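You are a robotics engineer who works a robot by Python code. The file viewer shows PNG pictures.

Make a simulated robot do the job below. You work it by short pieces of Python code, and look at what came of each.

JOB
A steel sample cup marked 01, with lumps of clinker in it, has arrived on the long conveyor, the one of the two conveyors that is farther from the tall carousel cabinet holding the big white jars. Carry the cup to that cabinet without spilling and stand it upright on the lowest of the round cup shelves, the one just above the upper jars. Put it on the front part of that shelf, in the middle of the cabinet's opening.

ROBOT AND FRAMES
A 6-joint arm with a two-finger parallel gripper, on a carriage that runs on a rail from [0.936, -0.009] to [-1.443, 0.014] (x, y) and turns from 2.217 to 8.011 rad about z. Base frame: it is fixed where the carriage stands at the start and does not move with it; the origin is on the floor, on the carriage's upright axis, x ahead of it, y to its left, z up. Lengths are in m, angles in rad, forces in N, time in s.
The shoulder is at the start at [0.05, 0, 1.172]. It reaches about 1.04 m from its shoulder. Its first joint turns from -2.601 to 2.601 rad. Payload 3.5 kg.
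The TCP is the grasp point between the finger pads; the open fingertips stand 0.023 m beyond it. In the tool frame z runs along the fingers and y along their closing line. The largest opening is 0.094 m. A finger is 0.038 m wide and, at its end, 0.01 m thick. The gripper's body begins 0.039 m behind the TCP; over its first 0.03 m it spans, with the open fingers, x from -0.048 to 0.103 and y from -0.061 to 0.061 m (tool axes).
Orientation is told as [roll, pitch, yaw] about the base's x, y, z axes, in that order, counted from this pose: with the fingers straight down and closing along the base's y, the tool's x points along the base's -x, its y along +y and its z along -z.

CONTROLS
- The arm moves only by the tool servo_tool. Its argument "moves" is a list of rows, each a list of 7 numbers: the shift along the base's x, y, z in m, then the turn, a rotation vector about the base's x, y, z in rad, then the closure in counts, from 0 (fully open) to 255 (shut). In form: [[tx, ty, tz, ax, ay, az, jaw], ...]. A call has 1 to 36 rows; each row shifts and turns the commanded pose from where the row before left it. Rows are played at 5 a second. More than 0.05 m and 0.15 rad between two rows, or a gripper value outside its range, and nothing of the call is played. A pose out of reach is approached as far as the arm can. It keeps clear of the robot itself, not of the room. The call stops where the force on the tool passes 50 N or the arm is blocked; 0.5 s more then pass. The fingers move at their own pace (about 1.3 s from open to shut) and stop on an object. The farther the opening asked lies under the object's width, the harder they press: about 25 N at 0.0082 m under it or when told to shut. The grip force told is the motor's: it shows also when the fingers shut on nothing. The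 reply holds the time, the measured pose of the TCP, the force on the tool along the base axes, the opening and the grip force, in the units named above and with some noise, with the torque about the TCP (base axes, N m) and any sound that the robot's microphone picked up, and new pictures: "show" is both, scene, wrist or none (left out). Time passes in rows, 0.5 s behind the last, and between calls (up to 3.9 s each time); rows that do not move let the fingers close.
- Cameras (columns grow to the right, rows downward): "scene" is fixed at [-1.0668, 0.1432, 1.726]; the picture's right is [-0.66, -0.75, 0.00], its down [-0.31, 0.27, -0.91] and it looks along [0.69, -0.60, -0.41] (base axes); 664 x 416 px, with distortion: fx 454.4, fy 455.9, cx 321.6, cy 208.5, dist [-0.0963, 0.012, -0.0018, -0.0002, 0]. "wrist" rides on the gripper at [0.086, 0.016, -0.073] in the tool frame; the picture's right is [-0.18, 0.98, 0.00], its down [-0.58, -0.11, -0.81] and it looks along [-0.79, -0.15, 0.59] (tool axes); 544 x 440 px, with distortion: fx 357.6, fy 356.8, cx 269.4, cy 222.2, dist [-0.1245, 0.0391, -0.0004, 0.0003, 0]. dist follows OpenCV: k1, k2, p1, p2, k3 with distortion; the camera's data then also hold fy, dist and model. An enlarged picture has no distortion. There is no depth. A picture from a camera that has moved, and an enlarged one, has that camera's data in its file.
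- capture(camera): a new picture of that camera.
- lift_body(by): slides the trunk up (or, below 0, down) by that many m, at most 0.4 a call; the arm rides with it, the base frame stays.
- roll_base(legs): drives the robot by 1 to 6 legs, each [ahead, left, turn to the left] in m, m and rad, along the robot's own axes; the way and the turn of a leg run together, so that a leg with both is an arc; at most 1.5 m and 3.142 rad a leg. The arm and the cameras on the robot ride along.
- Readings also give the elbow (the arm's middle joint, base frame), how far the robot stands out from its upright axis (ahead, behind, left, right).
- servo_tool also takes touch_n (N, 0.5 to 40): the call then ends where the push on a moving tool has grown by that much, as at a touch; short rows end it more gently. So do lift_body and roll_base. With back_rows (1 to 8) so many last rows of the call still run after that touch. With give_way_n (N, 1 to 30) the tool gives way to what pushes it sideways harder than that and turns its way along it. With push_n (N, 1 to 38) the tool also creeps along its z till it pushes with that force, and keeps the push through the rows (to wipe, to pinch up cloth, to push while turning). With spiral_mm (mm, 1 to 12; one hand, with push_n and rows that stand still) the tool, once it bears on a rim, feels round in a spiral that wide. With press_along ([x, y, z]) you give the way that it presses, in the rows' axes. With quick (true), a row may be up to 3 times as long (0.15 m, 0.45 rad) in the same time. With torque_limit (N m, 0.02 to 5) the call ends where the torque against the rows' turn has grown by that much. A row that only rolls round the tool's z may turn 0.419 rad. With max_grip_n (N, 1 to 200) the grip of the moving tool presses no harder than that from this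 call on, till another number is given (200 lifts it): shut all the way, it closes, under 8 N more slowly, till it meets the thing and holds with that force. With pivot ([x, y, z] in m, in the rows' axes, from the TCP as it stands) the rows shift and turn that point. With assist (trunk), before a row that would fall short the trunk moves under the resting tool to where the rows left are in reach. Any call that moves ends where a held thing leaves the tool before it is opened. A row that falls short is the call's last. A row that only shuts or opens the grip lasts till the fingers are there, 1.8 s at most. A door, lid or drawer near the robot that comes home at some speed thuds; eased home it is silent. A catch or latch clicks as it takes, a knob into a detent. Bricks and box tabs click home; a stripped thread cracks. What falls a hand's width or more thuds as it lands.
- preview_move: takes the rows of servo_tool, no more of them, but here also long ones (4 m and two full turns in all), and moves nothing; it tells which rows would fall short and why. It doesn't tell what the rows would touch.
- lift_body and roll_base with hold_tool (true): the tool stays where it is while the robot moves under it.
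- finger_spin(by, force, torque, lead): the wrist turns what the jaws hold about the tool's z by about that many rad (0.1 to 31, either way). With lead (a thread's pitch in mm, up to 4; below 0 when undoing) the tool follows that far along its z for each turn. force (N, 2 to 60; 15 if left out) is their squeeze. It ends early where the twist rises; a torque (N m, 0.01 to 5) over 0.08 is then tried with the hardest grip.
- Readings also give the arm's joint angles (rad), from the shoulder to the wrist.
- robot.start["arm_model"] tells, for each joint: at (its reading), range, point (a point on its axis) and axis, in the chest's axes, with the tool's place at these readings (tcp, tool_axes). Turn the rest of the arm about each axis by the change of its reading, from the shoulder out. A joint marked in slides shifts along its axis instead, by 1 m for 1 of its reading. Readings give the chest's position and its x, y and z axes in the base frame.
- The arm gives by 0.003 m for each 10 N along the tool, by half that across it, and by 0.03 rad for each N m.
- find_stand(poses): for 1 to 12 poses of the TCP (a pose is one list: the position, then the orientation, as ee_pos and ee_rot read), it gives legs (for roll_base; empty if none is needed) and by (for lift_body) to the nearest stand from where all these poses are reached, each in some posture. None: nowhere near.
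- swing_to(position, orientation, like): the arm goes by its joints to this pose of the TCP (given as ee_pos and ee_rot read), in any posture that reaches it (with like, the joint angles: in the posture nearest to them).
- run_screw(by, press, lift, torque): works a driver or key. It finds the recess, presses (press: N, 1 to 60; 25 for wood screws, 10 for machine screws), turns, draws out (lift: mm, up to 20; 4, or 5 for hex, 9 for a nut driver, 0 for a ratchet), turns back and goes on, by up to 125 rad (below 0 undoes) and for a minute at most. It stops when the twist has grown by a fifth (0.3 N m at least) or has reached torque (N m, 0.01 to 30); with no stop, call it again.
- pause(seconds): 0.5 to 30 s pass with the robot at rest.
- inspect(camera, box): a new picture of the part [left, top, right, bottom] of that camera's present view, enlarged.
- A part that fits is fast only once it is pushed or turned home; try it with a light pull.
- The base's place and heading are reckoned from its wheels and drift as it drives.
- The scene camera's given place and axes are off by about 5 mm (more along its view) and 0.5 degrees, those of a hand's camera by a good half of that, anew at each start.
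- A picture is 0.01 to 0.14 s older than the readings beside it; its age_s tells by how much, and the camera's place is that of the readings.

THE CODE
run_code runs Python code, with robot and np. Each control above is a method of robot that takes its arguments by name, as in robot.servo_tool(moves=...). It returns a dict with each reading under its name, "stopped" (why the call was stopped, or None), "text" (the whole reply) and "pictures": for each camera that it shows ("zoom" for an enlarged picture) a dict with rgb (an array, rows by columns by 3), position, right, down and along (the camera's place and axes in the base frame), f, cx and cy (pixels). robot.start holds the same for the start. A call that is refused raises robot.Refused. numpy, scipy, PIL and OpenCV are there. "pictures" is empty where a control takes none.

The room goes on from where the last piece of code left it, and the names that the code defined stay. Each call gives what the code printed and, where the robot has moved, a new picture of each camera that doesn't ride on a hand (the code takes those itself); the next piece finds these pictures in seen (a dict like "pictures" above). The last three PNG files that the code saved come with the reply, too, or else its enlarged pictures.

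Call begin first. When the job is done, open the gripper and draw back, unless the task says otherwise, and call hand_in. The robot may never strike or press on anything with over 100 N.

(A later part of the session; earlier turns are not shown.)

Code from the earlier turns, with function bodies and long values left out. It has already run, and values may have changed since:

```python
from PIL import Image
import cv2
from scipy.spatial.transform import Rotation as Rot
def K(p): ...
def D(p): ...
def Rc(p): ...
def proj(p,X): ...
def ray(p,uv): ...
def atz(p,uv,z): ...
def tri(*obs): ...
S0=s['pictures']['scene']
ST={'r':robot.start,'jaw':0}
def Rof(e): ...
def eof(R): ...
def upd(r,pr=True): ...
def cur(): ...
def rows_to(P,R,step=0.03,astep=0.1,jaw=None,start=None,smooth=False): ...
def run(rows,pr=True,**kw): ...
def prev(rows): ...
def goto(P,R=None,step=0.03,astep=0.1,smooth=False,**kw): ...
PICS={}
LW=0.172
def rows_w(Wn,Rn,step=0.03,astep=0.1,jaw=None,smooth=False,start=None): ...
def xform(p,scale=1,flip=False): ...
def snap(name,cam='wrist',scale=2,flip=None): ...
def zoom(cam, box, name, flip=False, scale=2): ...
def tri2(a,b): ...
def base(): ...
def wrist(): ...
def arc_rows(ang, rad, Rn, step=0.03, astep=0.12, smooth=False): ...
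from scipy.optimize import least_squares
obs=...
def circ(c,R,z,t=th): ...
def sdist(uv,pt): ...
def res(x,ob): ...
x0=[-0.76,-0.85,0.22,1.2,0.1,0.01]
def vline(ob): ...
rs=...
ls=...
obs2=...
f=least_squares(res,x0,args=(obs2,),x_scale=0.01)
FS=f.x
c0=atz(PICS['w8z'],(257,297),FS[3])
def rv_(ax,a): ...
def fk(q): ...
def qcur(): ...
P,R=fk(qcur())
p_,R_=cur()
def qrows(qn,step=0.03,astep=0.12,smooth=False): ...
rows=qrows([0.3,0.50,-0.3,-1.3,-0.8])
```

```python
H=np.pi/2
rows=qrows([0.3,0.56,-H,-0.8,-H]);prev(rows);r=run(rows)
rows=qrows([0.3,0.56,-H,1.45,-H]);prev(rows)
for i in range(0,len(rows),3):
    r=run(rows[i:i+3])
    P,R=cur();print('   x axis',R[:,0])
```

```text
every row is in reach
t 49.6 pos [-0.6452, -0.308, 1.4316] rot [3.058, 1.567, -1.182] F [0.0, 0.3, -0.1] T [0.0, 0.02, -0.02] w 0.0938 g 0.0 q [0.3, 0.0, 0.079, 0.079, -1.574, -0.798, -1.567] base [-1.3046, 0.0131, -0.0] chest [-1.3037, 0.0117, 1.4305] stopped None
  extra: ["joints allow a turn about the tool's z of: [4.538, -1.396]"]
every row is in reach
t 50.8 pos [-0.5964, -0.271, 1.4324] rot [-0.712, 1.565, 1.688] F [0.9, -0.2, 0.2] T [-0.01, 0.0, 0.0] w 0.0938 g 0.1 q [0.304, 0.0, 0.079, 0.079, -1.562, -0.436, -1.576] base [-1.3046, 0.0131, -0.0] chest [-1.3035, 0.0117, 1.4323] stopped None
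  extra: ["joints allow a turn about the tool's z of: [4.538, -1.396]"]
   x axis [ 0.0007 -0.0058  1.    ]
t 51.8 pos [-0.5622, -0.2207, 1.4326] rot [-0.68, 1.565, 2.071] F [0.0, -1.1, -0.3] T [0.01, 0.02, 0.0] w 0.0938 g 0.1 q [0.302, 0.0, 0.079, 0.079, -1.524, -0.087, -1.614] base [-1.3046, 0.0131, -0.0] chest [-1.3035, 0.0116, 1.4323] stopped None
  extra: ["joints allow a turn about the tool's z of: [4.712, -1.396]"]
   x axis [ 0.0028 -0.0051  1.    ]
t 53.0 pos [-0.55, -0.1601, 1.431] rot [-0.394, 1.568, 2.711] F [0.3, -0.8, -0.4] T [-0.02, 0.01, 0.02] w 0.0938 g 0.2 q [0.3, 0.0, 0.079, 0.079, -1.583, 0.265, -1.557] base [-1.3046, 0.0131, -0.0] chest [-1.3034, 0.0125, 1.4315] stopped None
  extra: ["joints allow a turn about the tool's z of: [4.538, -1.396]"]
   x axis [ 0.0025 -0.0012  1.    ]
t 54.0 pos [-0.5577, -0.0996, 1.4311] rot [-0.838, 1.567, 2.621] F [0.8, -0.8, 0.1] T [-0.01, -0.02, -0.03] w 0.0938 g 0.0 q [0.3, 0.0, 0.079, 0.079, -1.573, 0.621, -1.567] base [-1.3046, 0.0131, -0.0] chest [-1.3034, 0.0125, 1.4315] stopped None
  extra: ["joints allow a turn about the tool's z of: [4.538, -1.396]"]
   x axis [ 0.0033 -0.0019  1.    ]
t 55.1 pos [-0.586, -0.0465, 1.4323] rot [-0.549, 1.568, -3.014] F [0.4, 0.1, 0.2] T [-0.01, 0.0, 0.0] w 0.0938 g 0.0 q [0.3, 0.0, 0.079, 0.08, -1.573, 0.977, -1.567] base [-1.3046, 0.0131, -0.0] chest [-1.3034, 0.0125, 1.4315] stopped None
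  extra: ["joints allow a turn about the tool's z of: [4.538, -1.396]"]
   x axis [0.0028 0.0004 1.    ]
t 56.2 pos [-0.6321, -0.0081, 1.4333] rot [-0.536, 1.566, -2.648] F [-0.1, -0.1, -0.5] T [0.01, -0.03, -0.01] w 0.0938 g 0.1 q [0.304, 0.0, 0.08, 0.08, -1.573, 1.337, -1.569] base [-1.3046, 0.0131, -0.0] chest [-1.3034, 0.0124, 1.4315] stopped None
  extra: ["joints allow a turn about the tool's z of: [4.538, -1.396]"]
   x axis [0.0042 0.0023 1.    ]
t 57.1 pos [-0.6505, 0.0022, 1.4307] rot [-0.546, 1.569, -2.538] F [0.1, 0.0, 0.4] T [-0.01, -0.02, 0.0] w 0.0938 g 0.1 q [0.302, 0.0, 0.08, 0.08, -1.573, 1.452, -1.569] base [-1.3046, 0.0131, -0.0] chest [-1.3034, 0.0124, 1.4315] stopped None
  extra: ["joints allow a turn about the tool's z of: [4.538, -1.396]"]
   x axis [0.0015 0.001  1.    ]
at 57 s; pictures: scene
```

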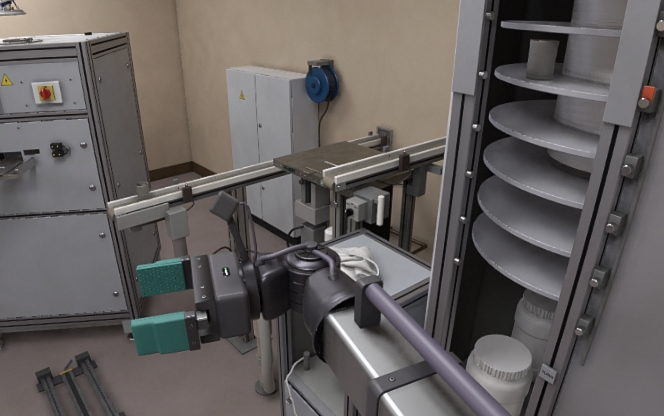

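```python
P,R=cur()
v=P-0.05*R[:,2]-np.array(S0['position']);v/=np.linalg.norm(v)
z=np.cross([0,0,1],v);z/=np.linalg.norm(z);x=np.cross(v,z)
Rn=np.c_[x,v,z];print(Rn)
rows=rows_w(None,Rn);prev(rows);r=run(rows);upd(robot.pause(seconds=0.5))
P,R=cur()
u=proj(S0,P-0.06*R[:,2]+0.02*R[:,0])[0];print(u)
g=zoom('scene',[u[0]-100,u[1]-70,u[0]+100,u[1]+70],'g')
im=g['rgb'].copy()
for zz_ in np.arange(-0.14,0.041,0.02):
    a,b=proj(g,[P+zz_*R[:,2]-0.06*R[:,0],P+zz_*R[:,2]+0.12*R[:,0]]).astype(int)
    cv2.line(im,tuple(a.tolist()),tuple(b.tolist()),(255,255,0),1);cv2.putText(im,'%d'%round(zz_*1000),tuple(a.tolist()),0,0.5,(255,0,0),1)
for xx in np.arange(-0.06,0.121,0.02):
    a,b=proj(g,[P+0.04*R[:,2]+xx*R[:,0],P-0.14*R[:,2]+xx*R[:,0]]).astype(int)
    cv2.line(im,tuple(a.tolist()),tuple(b.tolist()),(255,255,0),1);cv2.putText(im,'%d'%round(xx*1000),tuple(a.tolist()),0,0.5,(255,0,0),1)
Image.fromarray(im).save('g2.png')
```

```text
[[ 0.5058  0.7499  0.4264]
 [-0.2385 -0.3535  0.9045]
 [ 0.829  -0.5592 -0.    ]]
every row is in reach
t 58.6 pos [-0.6465, 0.0012, 1.4301] rot [-1.568, 0.977, 2.705] F [0.4, -0.1, 0.4] T [0.01, 0.03, 0.01] w 0.0938 g 0.0 q [0.302, 0.0, 0.08, 0.08, -1.573, 1.435, -0.979] base [-1.3046, 0.0131, -0.0] chest [-1.3033, 0.0124, 1.4315] stopped None
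  extra: ["joints allow a turn about the tool's z of: [3.84, -1.92]"]
t 59.1 pos [-0.6465, 0.0012, 1.4301] rot [-1.567, 0.978, 2.706] F [-0.8, 0.7, -0.1] T [0.01, 0.01, -0.02] w 0.0938 g 0.2 q [0.302, 0.0, 0.08, 0.08, -1.573, 1.435, -0.977] base [-1.3046, 0.0131, -0.0] chest [-1.3034, 0.0124, 1.4315] stopped None
  extra: ['mean force: [0.17, -0.53, -0.09]']
[219.3226 276.0654]
at 59 s; pictures: scene, g.png, g2.png
```

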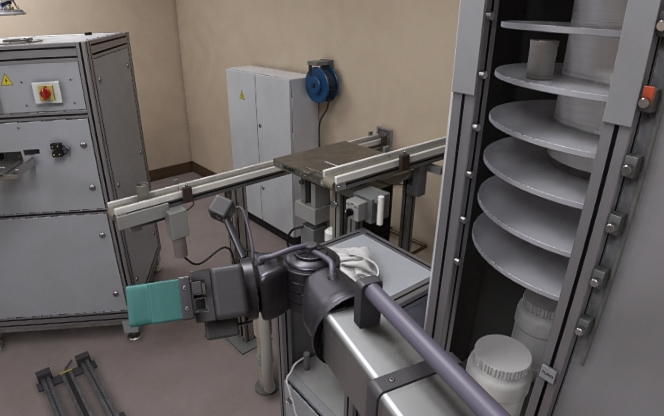

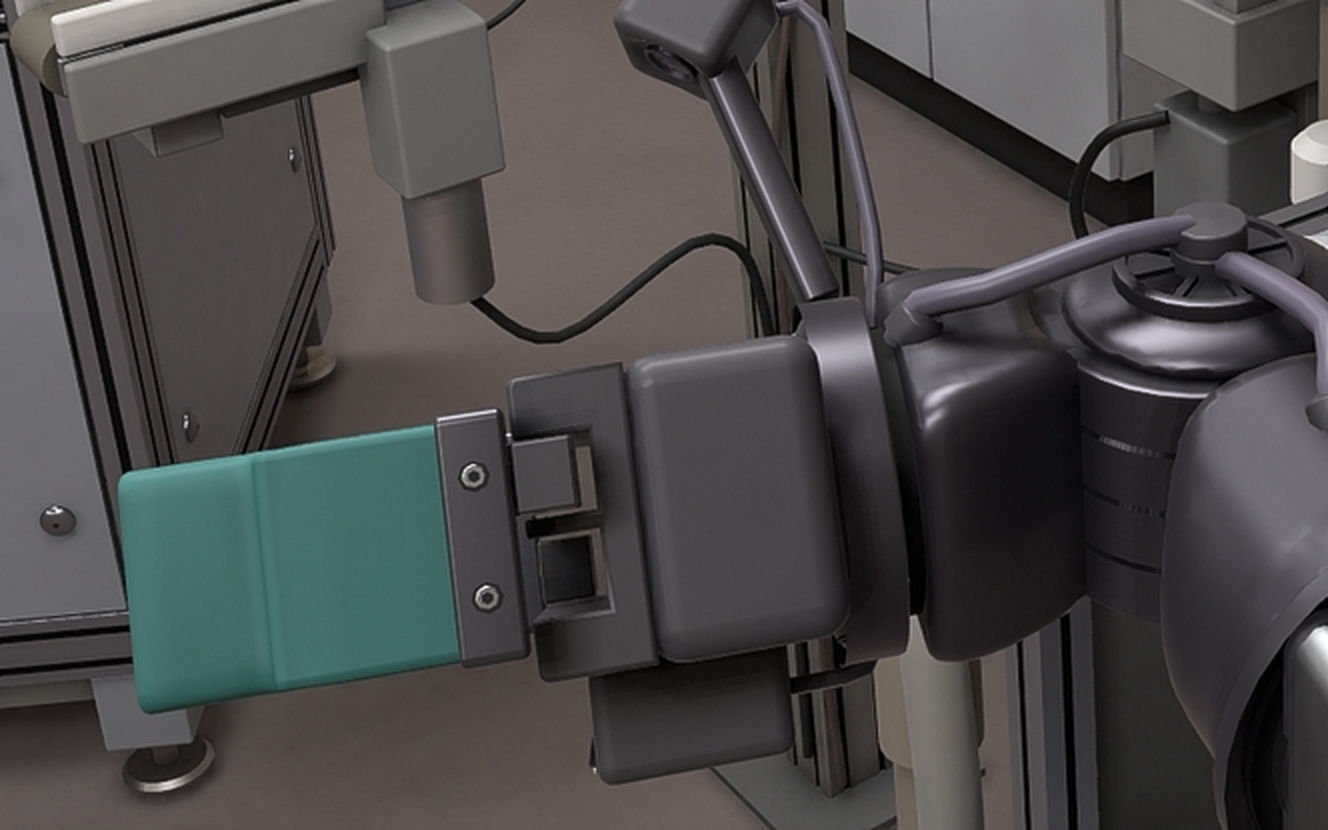

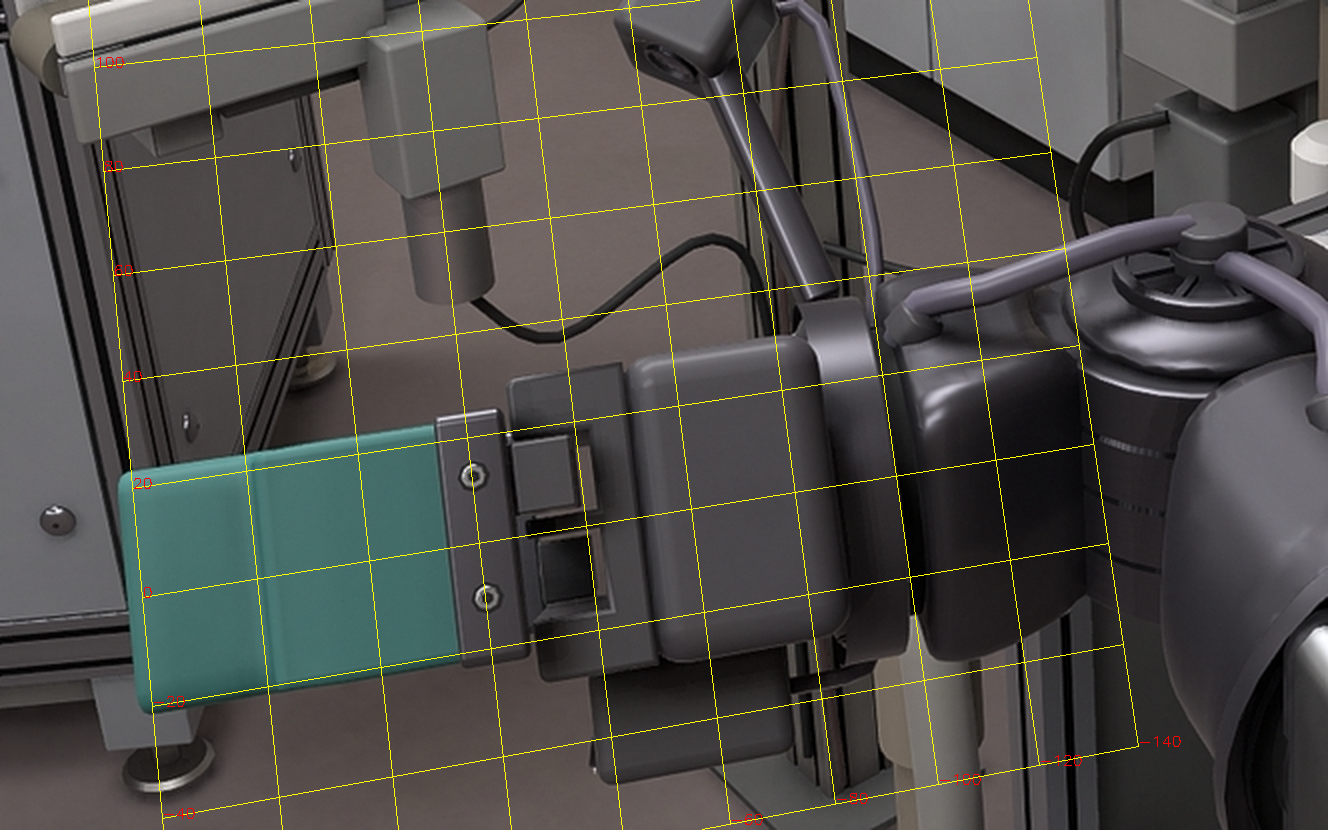

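```python
def Rlev(psi,down=0.0):
    z=np.array([np.cos(psi)*np.cos(down),np.sin(psi)*np.cos(down),-np.sin(down)])
    y=np.array([np.sin(psi),-np.cos(psi),0]);return np.c_[np.cross(y,z),y,z]
rows=qrows([0.9,0.52,-H,0.9,-H]);prev(rows);r=run(rows)
print(r['stands out'])
r=upd(robot.roll_base(legs=[[1.35,0,0]]))
r=upd(robot.lift_body(by=-0.28))
p=snap('c1',flip=False)
```

```text
every row is in reach
t 62.5 pos [-0.759, -0.3955, 1.4321] rot [-1.031, 1.571, 2.112] F [0.2, -0.2, 0.4] T [-0.01, -0.01, -0.02] w 0.0938 g 0.0 q [0.899, 0.0, 0.061, 0.061, -1.571, 0.901, -1.569] base [-1.3046, 0.0131, -0.0] chest [-1.3054, 0.0133, 1.4333] stopped None
  extra: ["joints allow a turn about the tool's z of: [4.538, -1.396]"]
[2.451, 0.35, 0.22, 0.468]
t 69.6 pos [0.5894, -0.408, 1.4324] rot [-1.173, 1.57, 1.968] F [1.0, 0.4, 0.4] T [0.0, -0.01, 0.01] w 0.0938 g 0.1 q [0.899, 0.0, 0.061, 0.061, -1.571, 0.901, -1.569] base [0.0468, 0.0009, 0.001] chest [0.044, 0.0004, 1.4331] stopped None
t 73.1 pos [0.588, -0.4074, 1.1516] rot [-2.311, 1.567, 0.829] F [0.2, -0.1, 0.1] T [0.0, -0.03, -0.01] w 0.0938 g 0.1 q [0.899, 0.0, 0.061, 0.061, -1.569, 0.901, -1.571] base [0.0469, 0.0009, 0.001] chest [0.0448, 0.0005, 1.1519] stopped None
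at 73 s; pictures: scene, c1.png
```

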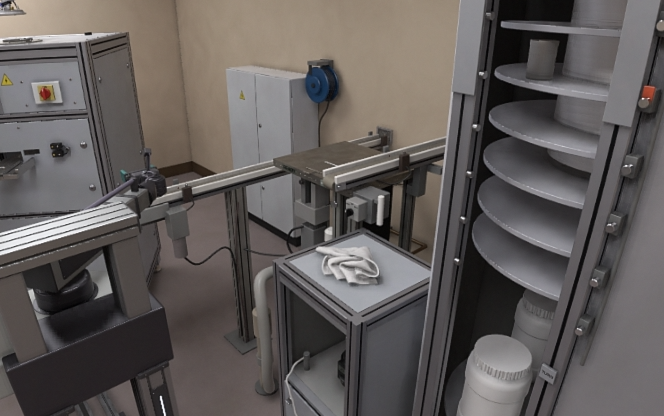

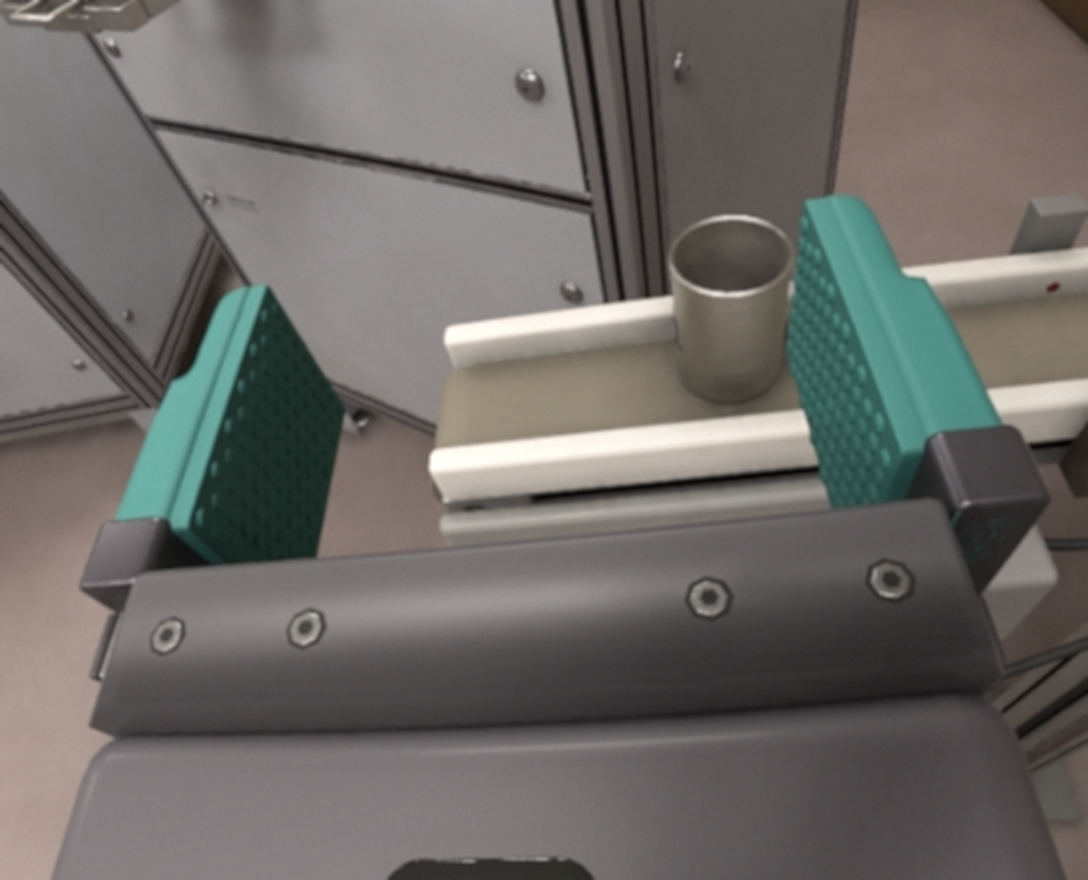

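```python
def zoom_at(X,name,hw=70,hh=56,cam='wrist'):
    p=robot.capture(camera=cam)['pictures'][cam]
    u=proj(p,X)[0]
    W_,H_=(544,440) if cam=='wrist' else (664,416)
    x0_=np.clip(u[0]-hw,0,W_-2*hw);y0_=np.clip(u[1]-hh,0,H_-2*hh)
    return zoom(cam,[x0_,y0_,x0_+2*hw,y0_+2*hh],name)
CUP=np.array([0.80,-0.466,1.0])
zoom('wrist',[210,90,430,270],'c1z')
P,R=cur()
rows=rows_w(np.array([0.735,-0.466,P[2]])-LW*np.array([1,0,0]),Rlev(0));prev(rows);r=run(rows);upd(robot.pause(seconds=0.5))
snap('c2',flip=False)
zoom_at(CUP,'c2z',90,72)
```

```text
every row is in reach
t 74.8 pos [0.7381, -0.465, 1.1522] rot [-1.558, 1.569, 1.582] F [-0.4, -0.7, 0.0] T [0.02, -0.04, 0.0] w 0.0938 g 0.0 q [0.778, 0.0, 0.131, 0.131, -1.571, 0.782, -1.569] base [0.0469, 0.0009, 0.001] chest [0.0447, 0.0006, 1.1522] stopped None
  extra: ["joints allow a turn about the tool's z of: [4.538, -1.396]"]
t 75.3 pos [0.7379, -0.4652, 1.152] rot [-1.525, 1.569, 1.617] F [0.7, -0.4, 0.5] T [-0.02, 0.0, 0.01] w 0.0938 g 0.0 q [0.778, 0.0, 0.131, 0.131, -1.571, 0.78, -1.569] base [0.0469, 0.0009, 0.001] chest [0.0448, 0.0005, 1.1522] stopped None
  extra: ['mean force: [0.37, -0.15, 0.15]']
at 75 s; pictures: scene, c1z.png, c2.png, c2z.png
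```

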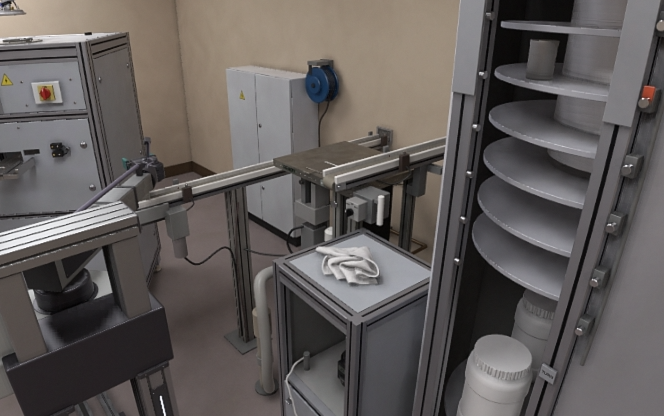

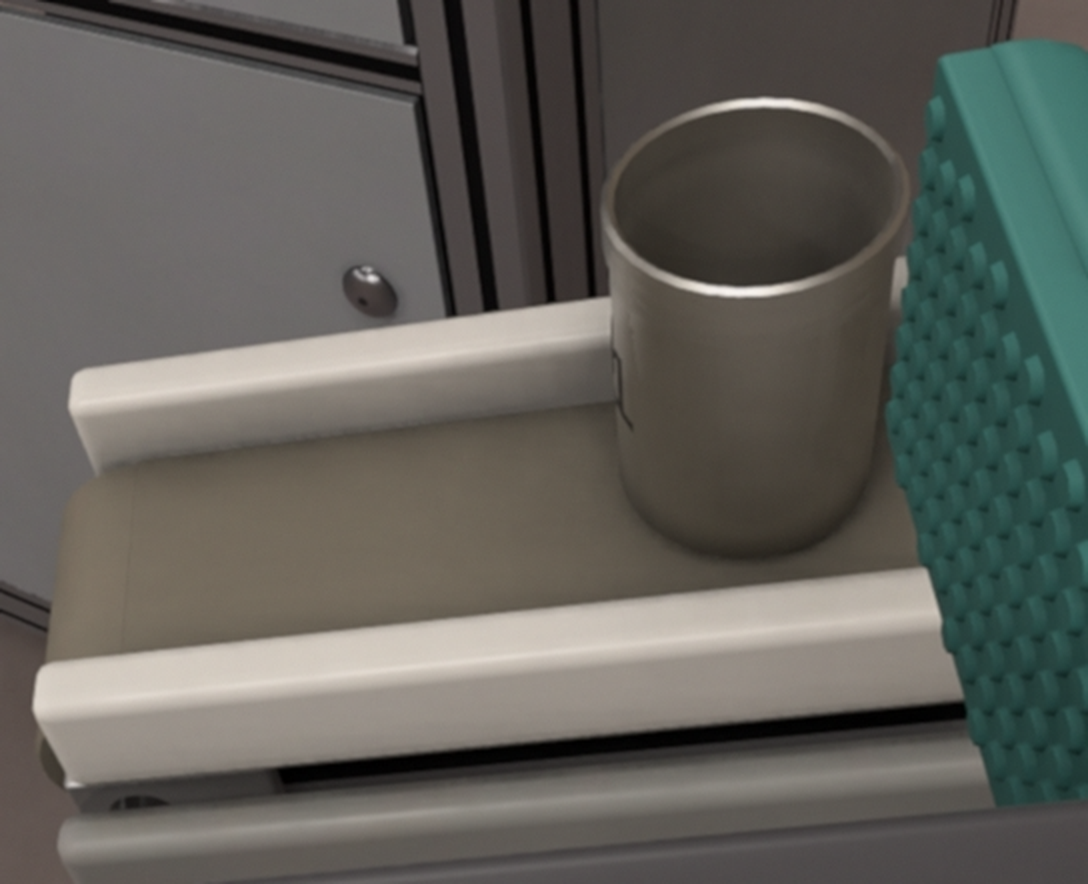

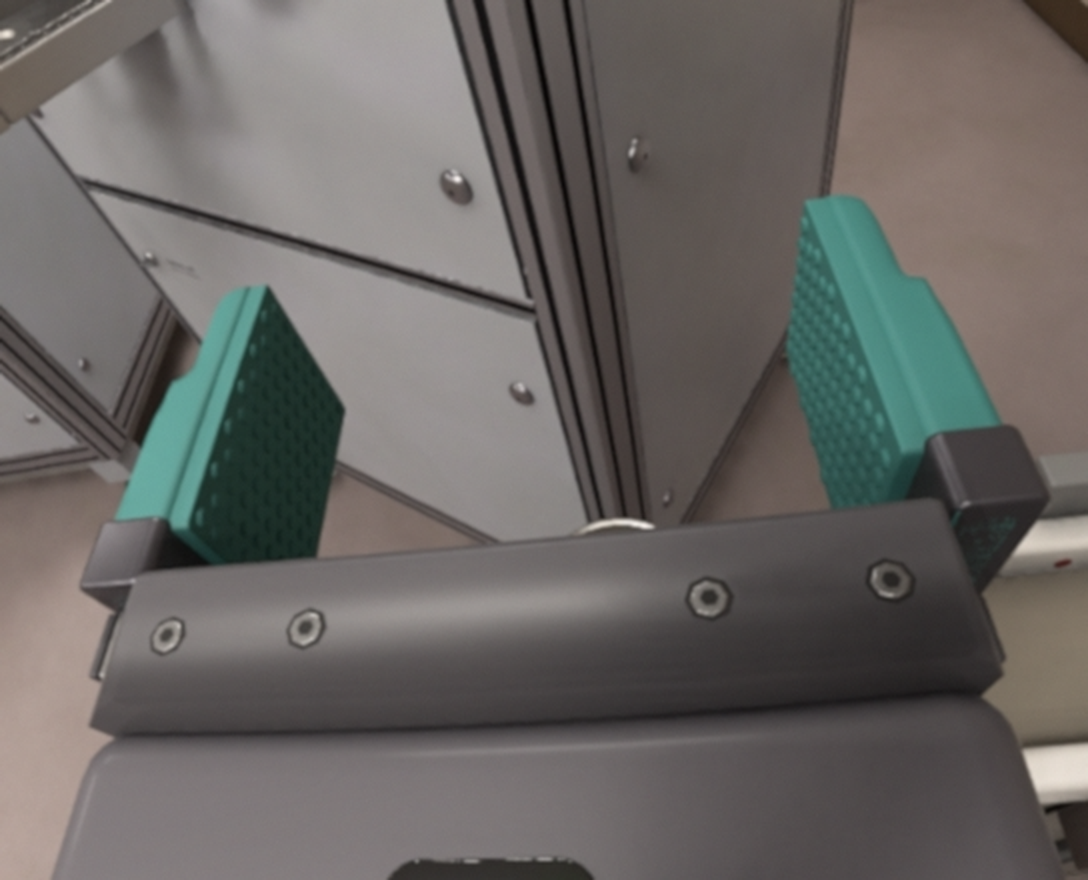

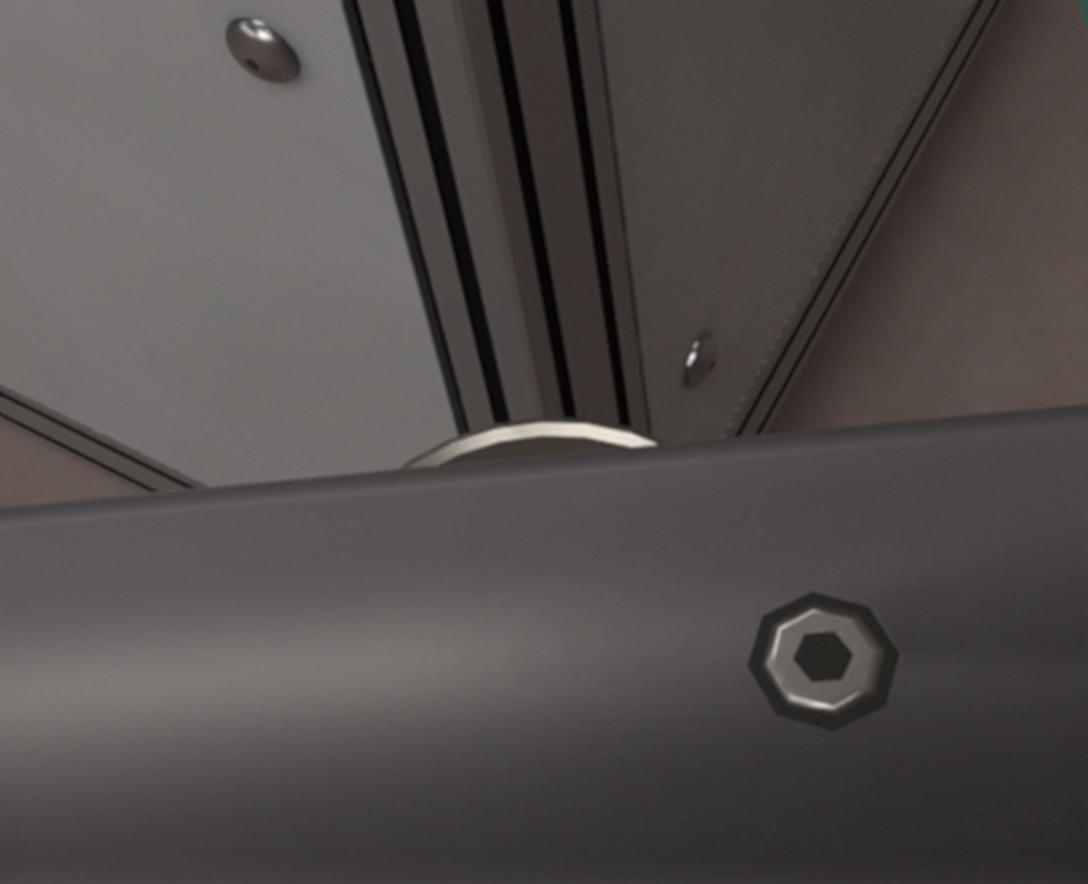

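```python
upd(robot.lift_body(by=0.06))
W=wrist()
rows=rows_w([0.61,-0.466,W[2]],Rlev(0,0.6));prev(rows);r=run(rows);upd(robot.pause(seconds=0.5))
snap('c3',flip=False)
zoom_at(CUP,'c3z',130,104)
```

```text
t 76.6 pos [0.737, -0.4661, 1.2113] rot [-1.224, 1.568, 1.92] F [-0.1, 0.0, -1.1] T [-0.04, 0.02, -0.02] w 0.0938 g 0.0 q [0.778, 0.0, 0.131, 0.131, -1.571, 0.782, -1.569] base [0.0469, 0.0009, 0.001] chest [0.0447, -0.0006, 1.2115] stopped None
every row is in reach
t 78.2 pos [0.7504, -0.4667, 1.116] rot [0.011, 0.974, -3.128] F [0.1, -0.4, -0.2] T [-0.03, -0.01, 0.02] w 0.0938 g 0.0 q [0.733, 0.0, 0.147, 0.147, -2.361, 0.911, -1.023] base [0.0469, 0.0009, 0.001] chest [0.0446, -0.0006, 1.2116] stopped None
  extra: ["joints allow a turn about the tool's z of: [4.014, -1.92]"]
t 78.7 pos [0.7506, -0.4666, 1.1158] rot [0.011, 0.972, -3.128] F [0.5, -0.1, 0.4] T [-0.01, 0.03, 0.02] w 0.0938 g 0.1 q [0.733, 0.0, 0.147, 0.147, -2.363, 0.911, -1.021] base [0.0469, 0.0009, 0.001] chest [0.0446, -0.0006, 1.2116] stopped None
  extra: ['mean force: [-0.27, 0.14, 0.27]']
at 79 s; pictures: scene, c3.png, c3z.png
```

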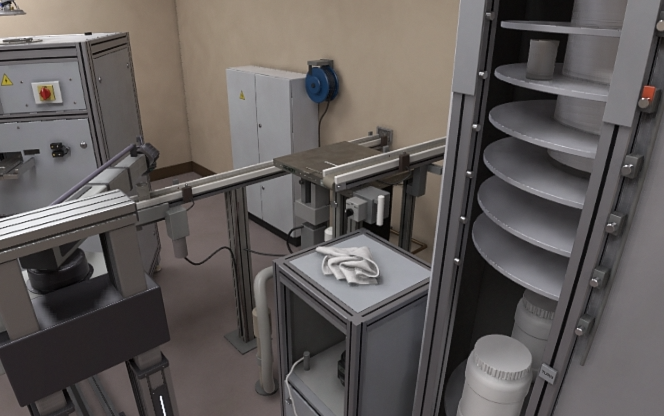

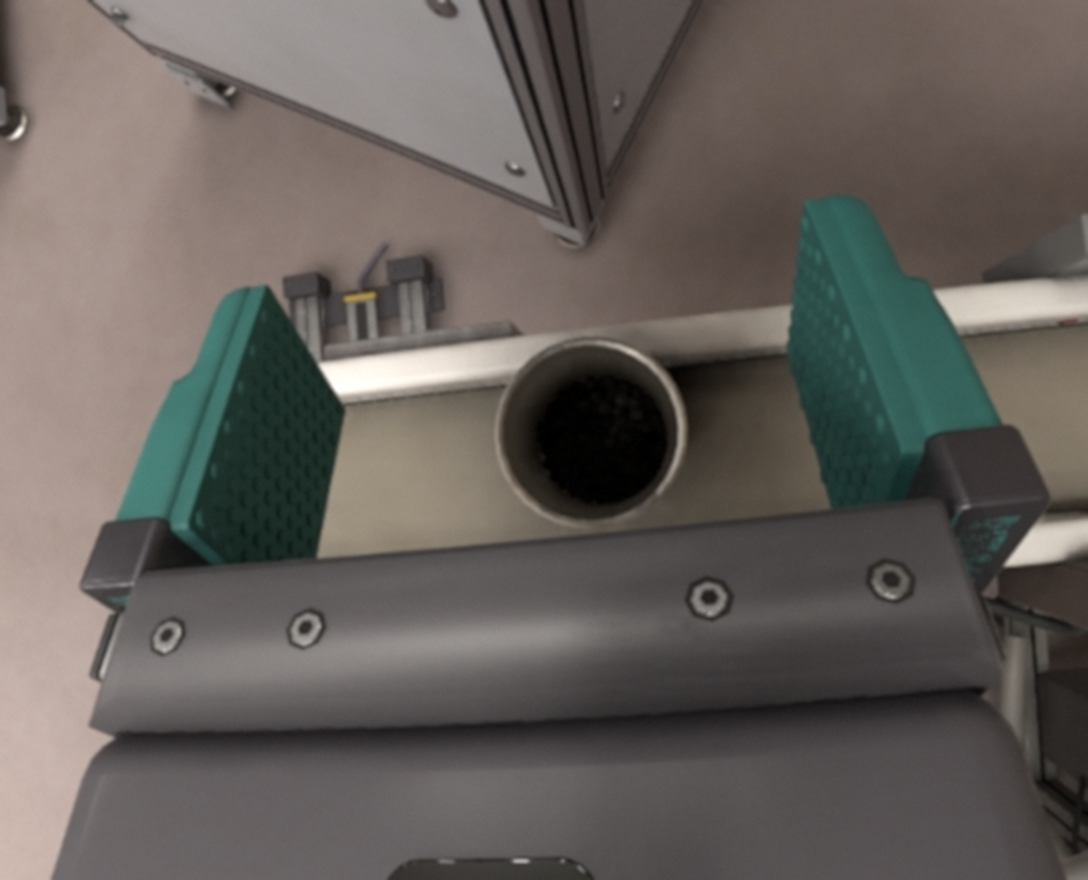

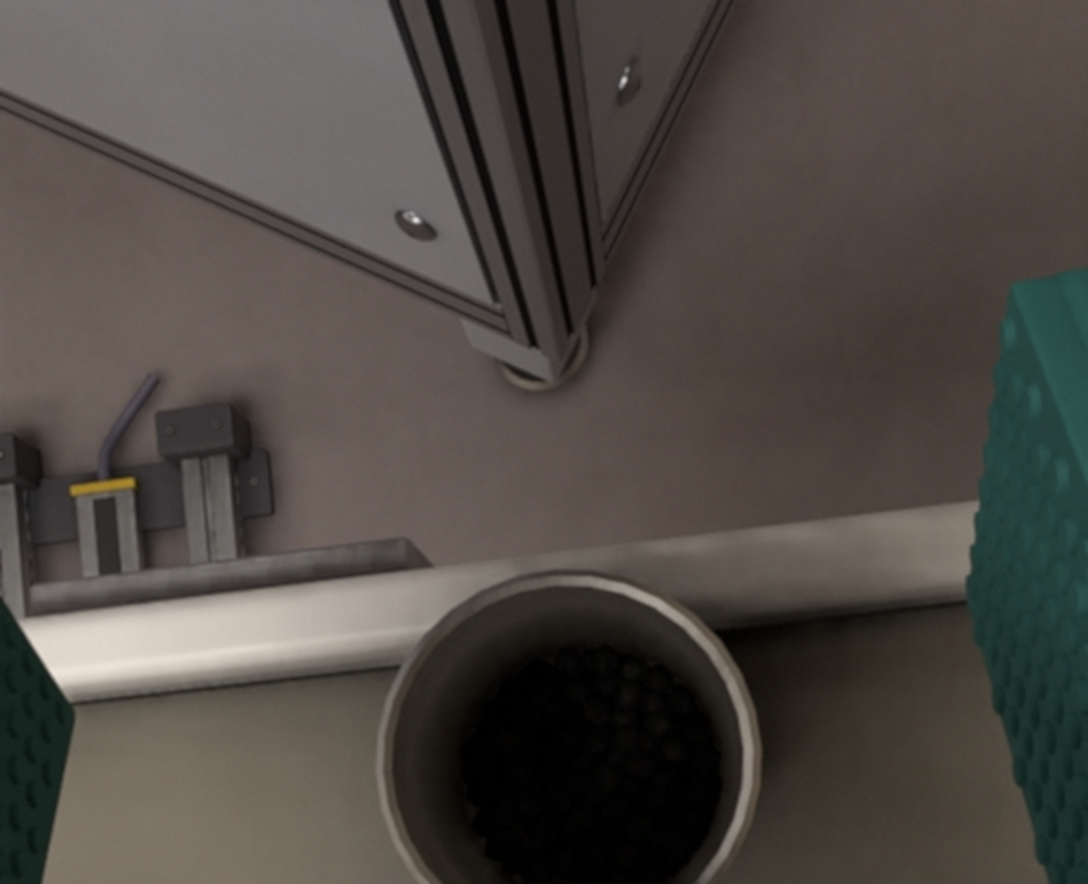

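```python
zoom_at([0.775,-0.466,1.035],'c3y',70,56)
W=wrist()
rows=rows_w([0.45,-0.466,W[2]],Rlev(0));prev(rows);r=run(rows)
upd(robot.lift_body(by=-0.155));upd(robot.pause(seconds=0.5))
snap('c4',flip=False)
zoom_at([0.775,-0.466,0.99],'c4z',130,104)
```

```text
every row is in reach
t 81.0 pos [0.6234, -0.4667, 1.2122] rot [-0.801, 1.564, 2.341] F [-0.4, -0.3, 0.3] T [0.0, 0.02, 0.01] w 0.0938 g 0.1 q [0.916, 0.0, 0.093, 0.093, -1.576, 0.918, -1.562] base [0.0469, 0.0009, 0.001] chest [0.0445, -0.0004, 1.2133] stopped None
  extra: ["joints allow a turn about the tool's z of: [4.538, -1.396]"]
t 83.3 pos [0.6233, -0.4665, 1.0575] rot [-1.438, 1.566, 1.703] F [-0.1, 0.2, 0.4] T [0.01, -0.02, 0.03] w 0.0938 g 0.0 q [0.916, 0.0, 0.093, 0.093, -1.571, 0.918, -1.566] base [0.0469, 0.0009, 0.001] chest [0.0439, 0.0007, 1.0574] stopped None
t 83.8 pos [0.6233, -0.4665, 1.0575] rot [-1.382, 1.565, 1.761] F [-0.3, -0.4, 0.4] T [0.01, -0.01, -0.02] w 0.0938 g 0.0 q [0.916, 0.0, 0.093, 0.093, -1.573, 0.918, -1.566] base [0.0469, 0.0009, 0.001] chest [0.0439, 0.0007, 1.0575] stopped None
  extra: ['mean force: [0.16, 0.17, -0.25]']
at 84 s; pictures: scene, c3y.png, c4.png, c4z.png
```

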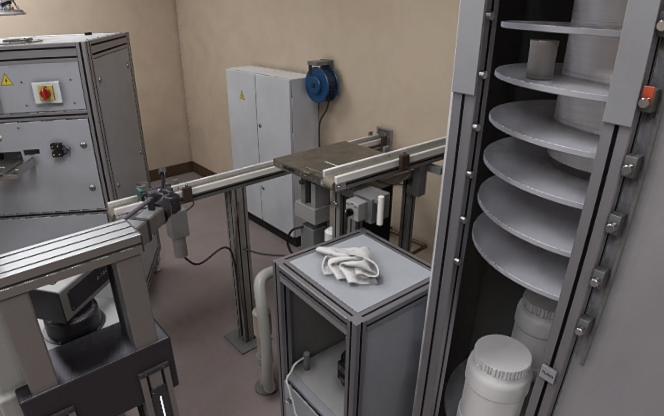

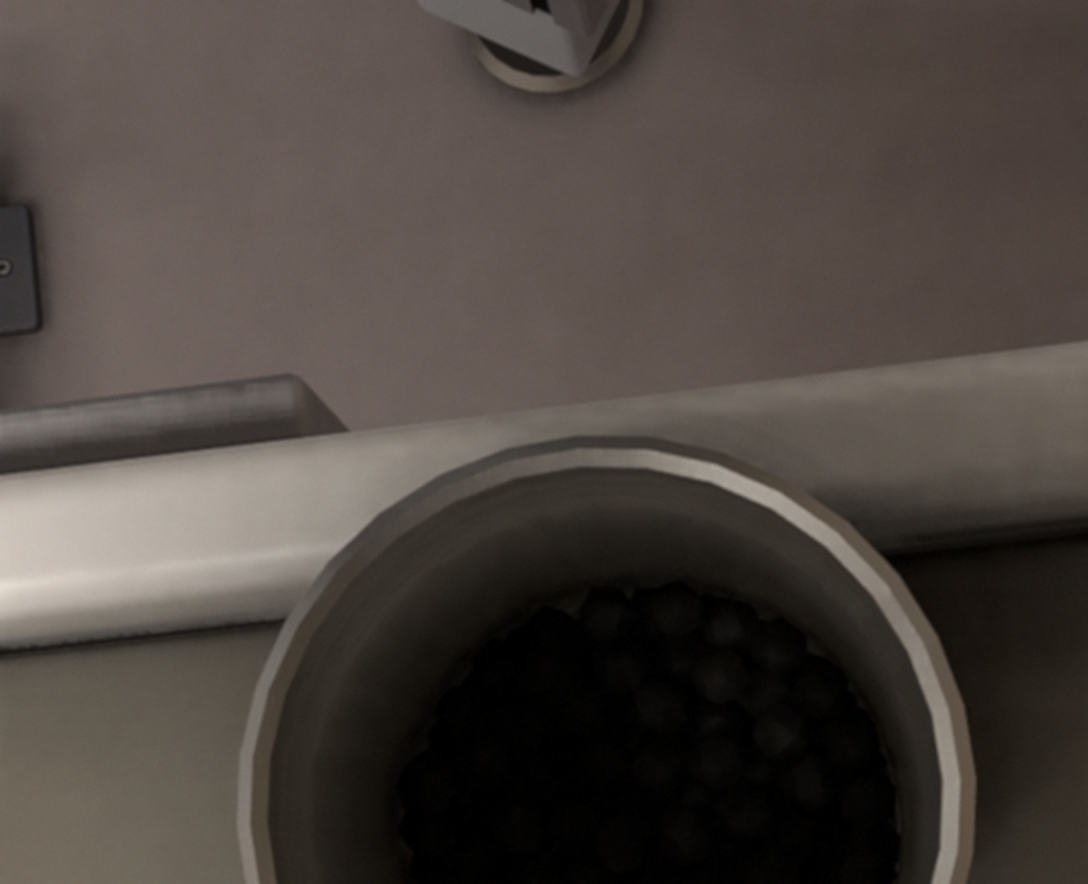

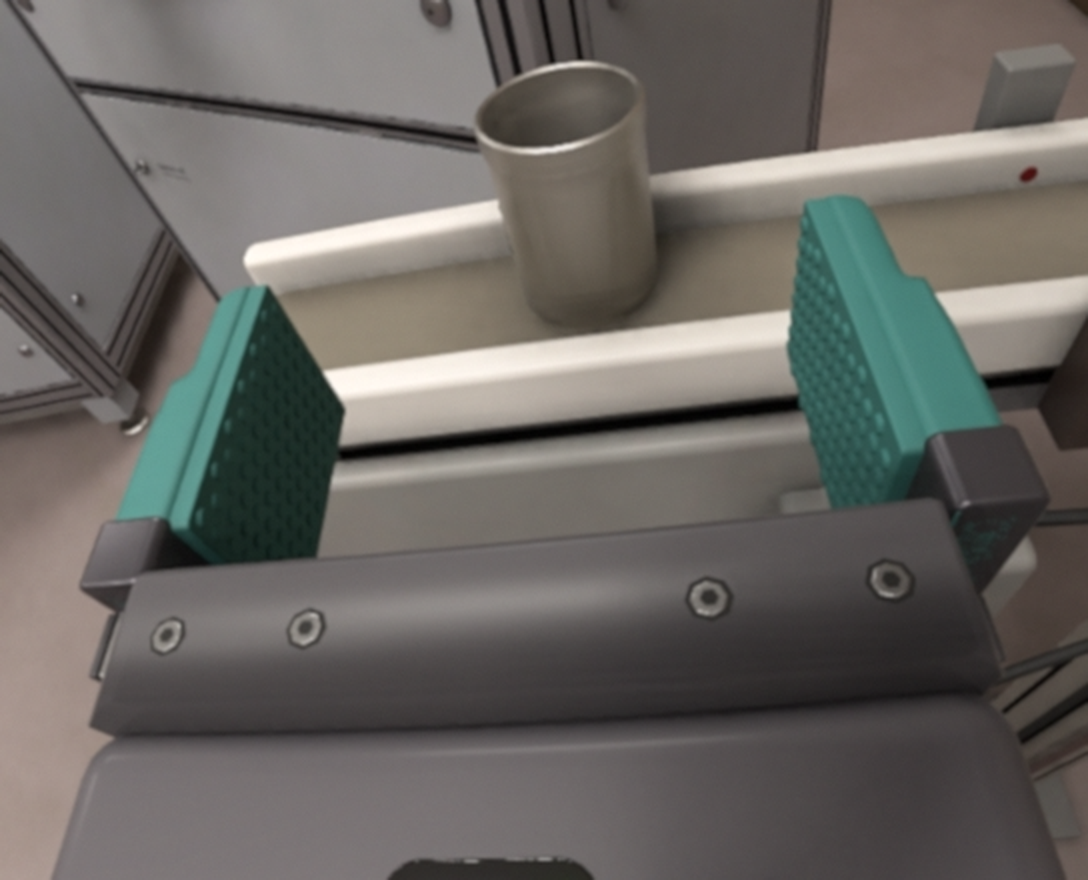

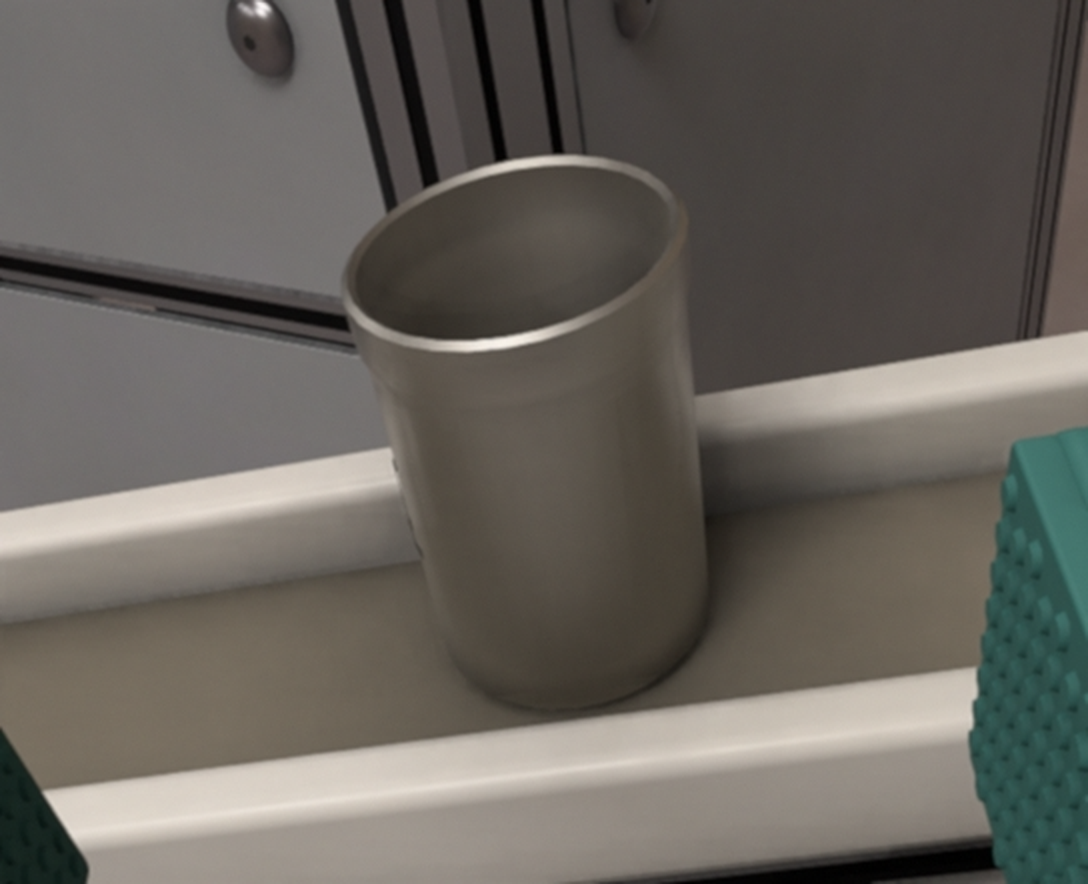

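```python
rim={'c1z':[(603,210),(620,162),(660,124),(710,103),(770,97),(830,107),(880,135),(908,185),(895,235),(850,272),(800,291),(745,298),(690,291),(640,268)],
'c3z':[(377,765),(390,690),(420,640),(480,591),(560,570),(630,583),(700,620),(745,680),(762,755),(748,820),(705,882),(400,850)],
'c3':[(496,432),(592,337),(688,425),(590,527)],
'c4z':[(342,285),(360,240),(420,193),(500,162),(570,154),(640,170),(686,215),(660,275),(600,318),(540,342),(470,353),(400,346),(360,322)]}
foot={'c1z':[(650,525),(700,551),(750,558),(800,550),(845,522)],'c4z':[(460,672),(500,702),(550,713),(610,705),(670,676),(700,640)]}
tt=np.linspace(0,2*np.pi,181)
def rres(x):
    out=[]
    for n,pts in rim.items():
        uv=proj(PICS[n],circ(x[:2],x[2],x[3],tt)); out+=[sdist(uv,np.array(p_,float)) for p_ in pts]
    return np.array(out)
f=least_squares(rres,[0.79,-0.466,0.027,1.035],x_scale=0.01);print(f.x,np.std(f.fun));CF=f.x
def fres(x):
    out=[]
    for n,pts in foot.items():
        uv=proj(PICS[n],circ(CF[:2],x[0],x[1],np.linspace(1.2,5.1,100))); out+=[sdist(uv,np.array(p_,float)) for p_ in pts]
    return np.array(out)
f=least_squares(fres,[0.025,0.96],x_scale=0.01);print(f.x,np.std(f.fun))
# straight edges along the conveyor
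def line_fit(ob,x0=(0.75,0.98,0)):
    def r_(x):
        out=[]
        ys=np.linspace(-0.3,-0.65,30)
        for n,pts in ob.items():
            uv=proj(PICS[n],np.c_[x[0]+x[2]*(ys+0.466),ys,np.full(30,x[1])]); out+=[sdist(uv,np.array(p_,float)) for p_ in pts]
        return np.array(out)
    f=least_squares(r_,x0,x_scale=0.01);return f.x,np.std(f.fun)
print('far rail outer top',line_fit({'c1z':[(100,368),(580,301)],'c3z':[(40,618),(960,501)],'c4z':[(20,510),(1070,335)]}))
print('near rail inner top',line_fit({'c1z':[(70,661),(900,571)],'c4z':[(70,789),(960,668)],'c3':[(1060,514)]}))
print('near rail outer top',line_fit({'c1z':[(70,712),(900,615)],'c4z':[(90,840),(960,718)]}))
print('far rail foot',line_fit({'c1z':[(140,464),(600,405)],'c3z':[(90,701),(950,604)],'c4z':[(20,622),(980,473)]}))
print('cover top',line_fit({'c1z':[(100,845),(950,755)],'c4':[(350,480),(790,430)]}))
```

```text
[ 0.7501 -0.4674  0.025   1.041 ] 7.120484633566089
[0.0229 0.9703] 6.374413675512906
far rail outer top (array([0.7875, 0.9875, 0.006 ]), np.float64(3.9079483647302484))
near rail inner top (array([0.7109, 0.9843, 0.0072]), np.float64(2.683155612480447))
near rail outer top (array([ 0.7093,  0.9737, -0.0117]), np.float64(0.26788827705898194))
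far rail foot (array([0.7733, 0.9712, 0.0065]), np.float64(2.2963691966512867))
cover top (array([ 0.7036,  0.9315, -0.0104]), np.float64(1.0459068770165616))
at 84 s; pictures: none, as the robot has not moved
```

```python
P,R=cur()
tips=[P+R@np.array([sx*0.019,sy*0.0469,0.023]) for sy in (-1,1) for sx in (1,-1)]
print(proj(PICS['c4'],tips))
def corr(p,c):
    q=dict(p); M=Rc(p); fl=np.array([-1,-1,1.]) if p.get('flipped') else np.ones(3)
    M2=Rot.from_rotvec(c[:3]*fl).as_matrix()@M
    q['right'],q['down'],q['along']=M2; q['position']=np.array(p['position'])+M.T@(c[3:6]*fl); return q
for n in ('w2','w3','w4','w5','w6','w6z','w7','w7z','w8','w8z'): PICS[n]['flipped']=True
RAW=dict(PICS)
lines={'fo':{'c1z':[(100,368),(580,301)],'c3z':[(40,618),(960,501)],'c4z':[(20,510),(1070,335)]},
'ni':{'c1z':[(70,661),(900,571)],'c4z':[(70,789),(960,668)],'c3':[(1060,514)]},
'ff':{'c1z':[(140,464),(600,405)],'c3z':[(90,701),(950,604)],'c4z':[(20,622),(980,473)]}}
ys=np.linspace(-0.3,-0.65,30)
def ball(x):
    c=x[:6];cu=x[6:12];ln=x[12:19];pp=x[19:28].reshape(3,3)
    grp={'c1z':0,'c3z':1,'c3':1,'c4z':2}
    Q={n:corr(RAW[n],c+np.r_[pp[g_],0,0,0]) for n,g_ in grp.items()}
    out=[]
    for n,pts in rim.items():
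        uv=proj(Q[n],circ(cu[:2],cu[2],cu[3],tt)); out+=[sdist(uv,np.array(p_,float))/2 for p_ in pts]
    for n,pts in foot.items():
        uv=proj(Q[n],circ(cu[:2],cu[4],cu[5],np.linspace(1.2,5.1,100))); out+=[sdist(uv,np.array(p_,float))/2 for p_ in pts]
    for i,(k,ob) in enumerate(lines.items()):
        for n,pts in ob.items():
            uv=proj(Q[n],np.c_[ln[2*i]+ln[6]*(ys+0.466),ys,np.full(30,ln[2*i+1])]); out+=[sdist(uv,np.array(p_,float))/2 for p_ in pts]
    out+=list(c[:3]/0.005)+list(c[3:]/0.003)+list(pp.ravel()/0.002)
    return np.array(out)
f=least_squares(ball,np.r_[np.zeros(6),CF,0.023,0.97,0.7875,0.9875,0.711,0.984,0.773,0.971,0,np.zeros(9)],x_scale=0.003)
print('cam',f.x[:6]);print('cup',f.x[6:12]);print('lines',f.x[12:19]);print(f.x[19:],np.std(f.fun))
cov=np.linalg.inv(f.jac.T@f.jac);print(np.sqrt(np.diag(cov))[:12])
CC=f.x[:6];CU=f.x[6:12]
print(proj(corr(PICS['c4'],CC),tips))
```

```text
[[252.5134 264.968 ]
 [339.3758 403.7425]
 [822.1278 175.6642]
 [799.3005 346.5225]]
cam [ 0.0073 -0.0035 -0.0065 -0.0009 -0.002  -0.0045]
cup [ 0.7503 -0.4682  0.0253  1.0424  0.0241  0.9715]
lines [0.7883 0.9873 0.7091 0.9864 0.7737 0.9709 0.0086]
[ 0.0003 -0.0041 -0.0021 -0.0005  0.0003 -0.0002  0.0013  0.0033  0.0012] 0.857458520386857
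[0.003  0.0031 0.0031 0.003  0.0018 0.002  0.0015 0.0031 0.0002 0.0012
 0.0004 0.0012]
[[262.9737 278.7506]
 [346.274  410.292 ]
 [813.1419 191.6036]
 [792.4707 353.0219]]
at 84 s; pictures: none, as the robot has not moved
```

```python
P,R=cur()
upd(robot.lift_body(by=1.021-P[2]))
W=wrist()
rows=rows_w([0.70-LW,-0.468,W[2]],Rlev(0),step=0.01);prev(rows);r=run(rows,touch_n=5)
upd(robot.pause(seconds=0.5))
c5=snap('c5',flip=False)
def draw(p,curves,name):
    im=p['rgb'].copy()
    for X,col in curves:
        for u in proj(p,X): 
            if np.all(np.abs(u)<5000): cv2.circle(im,tuple(int(round(a)) for a in u),1,col,-1)
    Image.fromarray(im).save(name+'.png')
draw(corr(c5,CC),[(circ(CU[:2],CU[2],CU[3],tt[::2]),(255,0,0)),(circ(CU[:2],CU[4],CU[5],tt[::2]),(0,255,0))],'c5')
zoom('scene',[110,160,220,229],'sc5')
```

```text
t 84.7 pos [0.6225, -0.4673, 1.02] rot [-1.551, 1.565, 1.589] F [-0.3, -0.6, -0.3] T [0.05, 0.01, -0.01] w 0.0938 g 0.0 q [0.916, 0.0, 0.093, 0.093, -1.571, 0.918, -1.566] base [0.0469, 0.0009, 0.001] chest [0.0444, -0.0008, 1.0195] stopped None
every row is in reach
t 88.3 pos [0.7011, -0.4659, 1.0203] rot [0.438, 1.567, -2.701] F [-0.9, -0.3, -0.4] T [0.02, 0.02, 0.03] w 0.0938 g 0.1 q [0.819, 0.0, 0.119, 0.119, -1.576, 0.822, -1.569] base [0.0469, 0.0009, 0.001] chest [0.0449, -0.0001, 1.0204] stopped None
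  extra: ["joints allow a turn about the tool's z of: [4.538, -1.396]"]
t 88.8 pos [0.701, -0.4659, 1.0203] rot [0.419, 1.568, -2.718] F [0.5, -0.1, 0.0] T [0.02, -0.01, 0.0] w 0.0938 g 0.0 q [0.819, 0.0, 0.119, 0.119, -1.576, 0.822, -1.569] base [0.0469, 0.0009, 0.001] chest [0.0449, -0.0001, 1.0204] stopped None
  extra: ['mean force: [0.15, -0.22, 0.21]']
at 89 s; pictures: scene, c5.png, sc5.png
```

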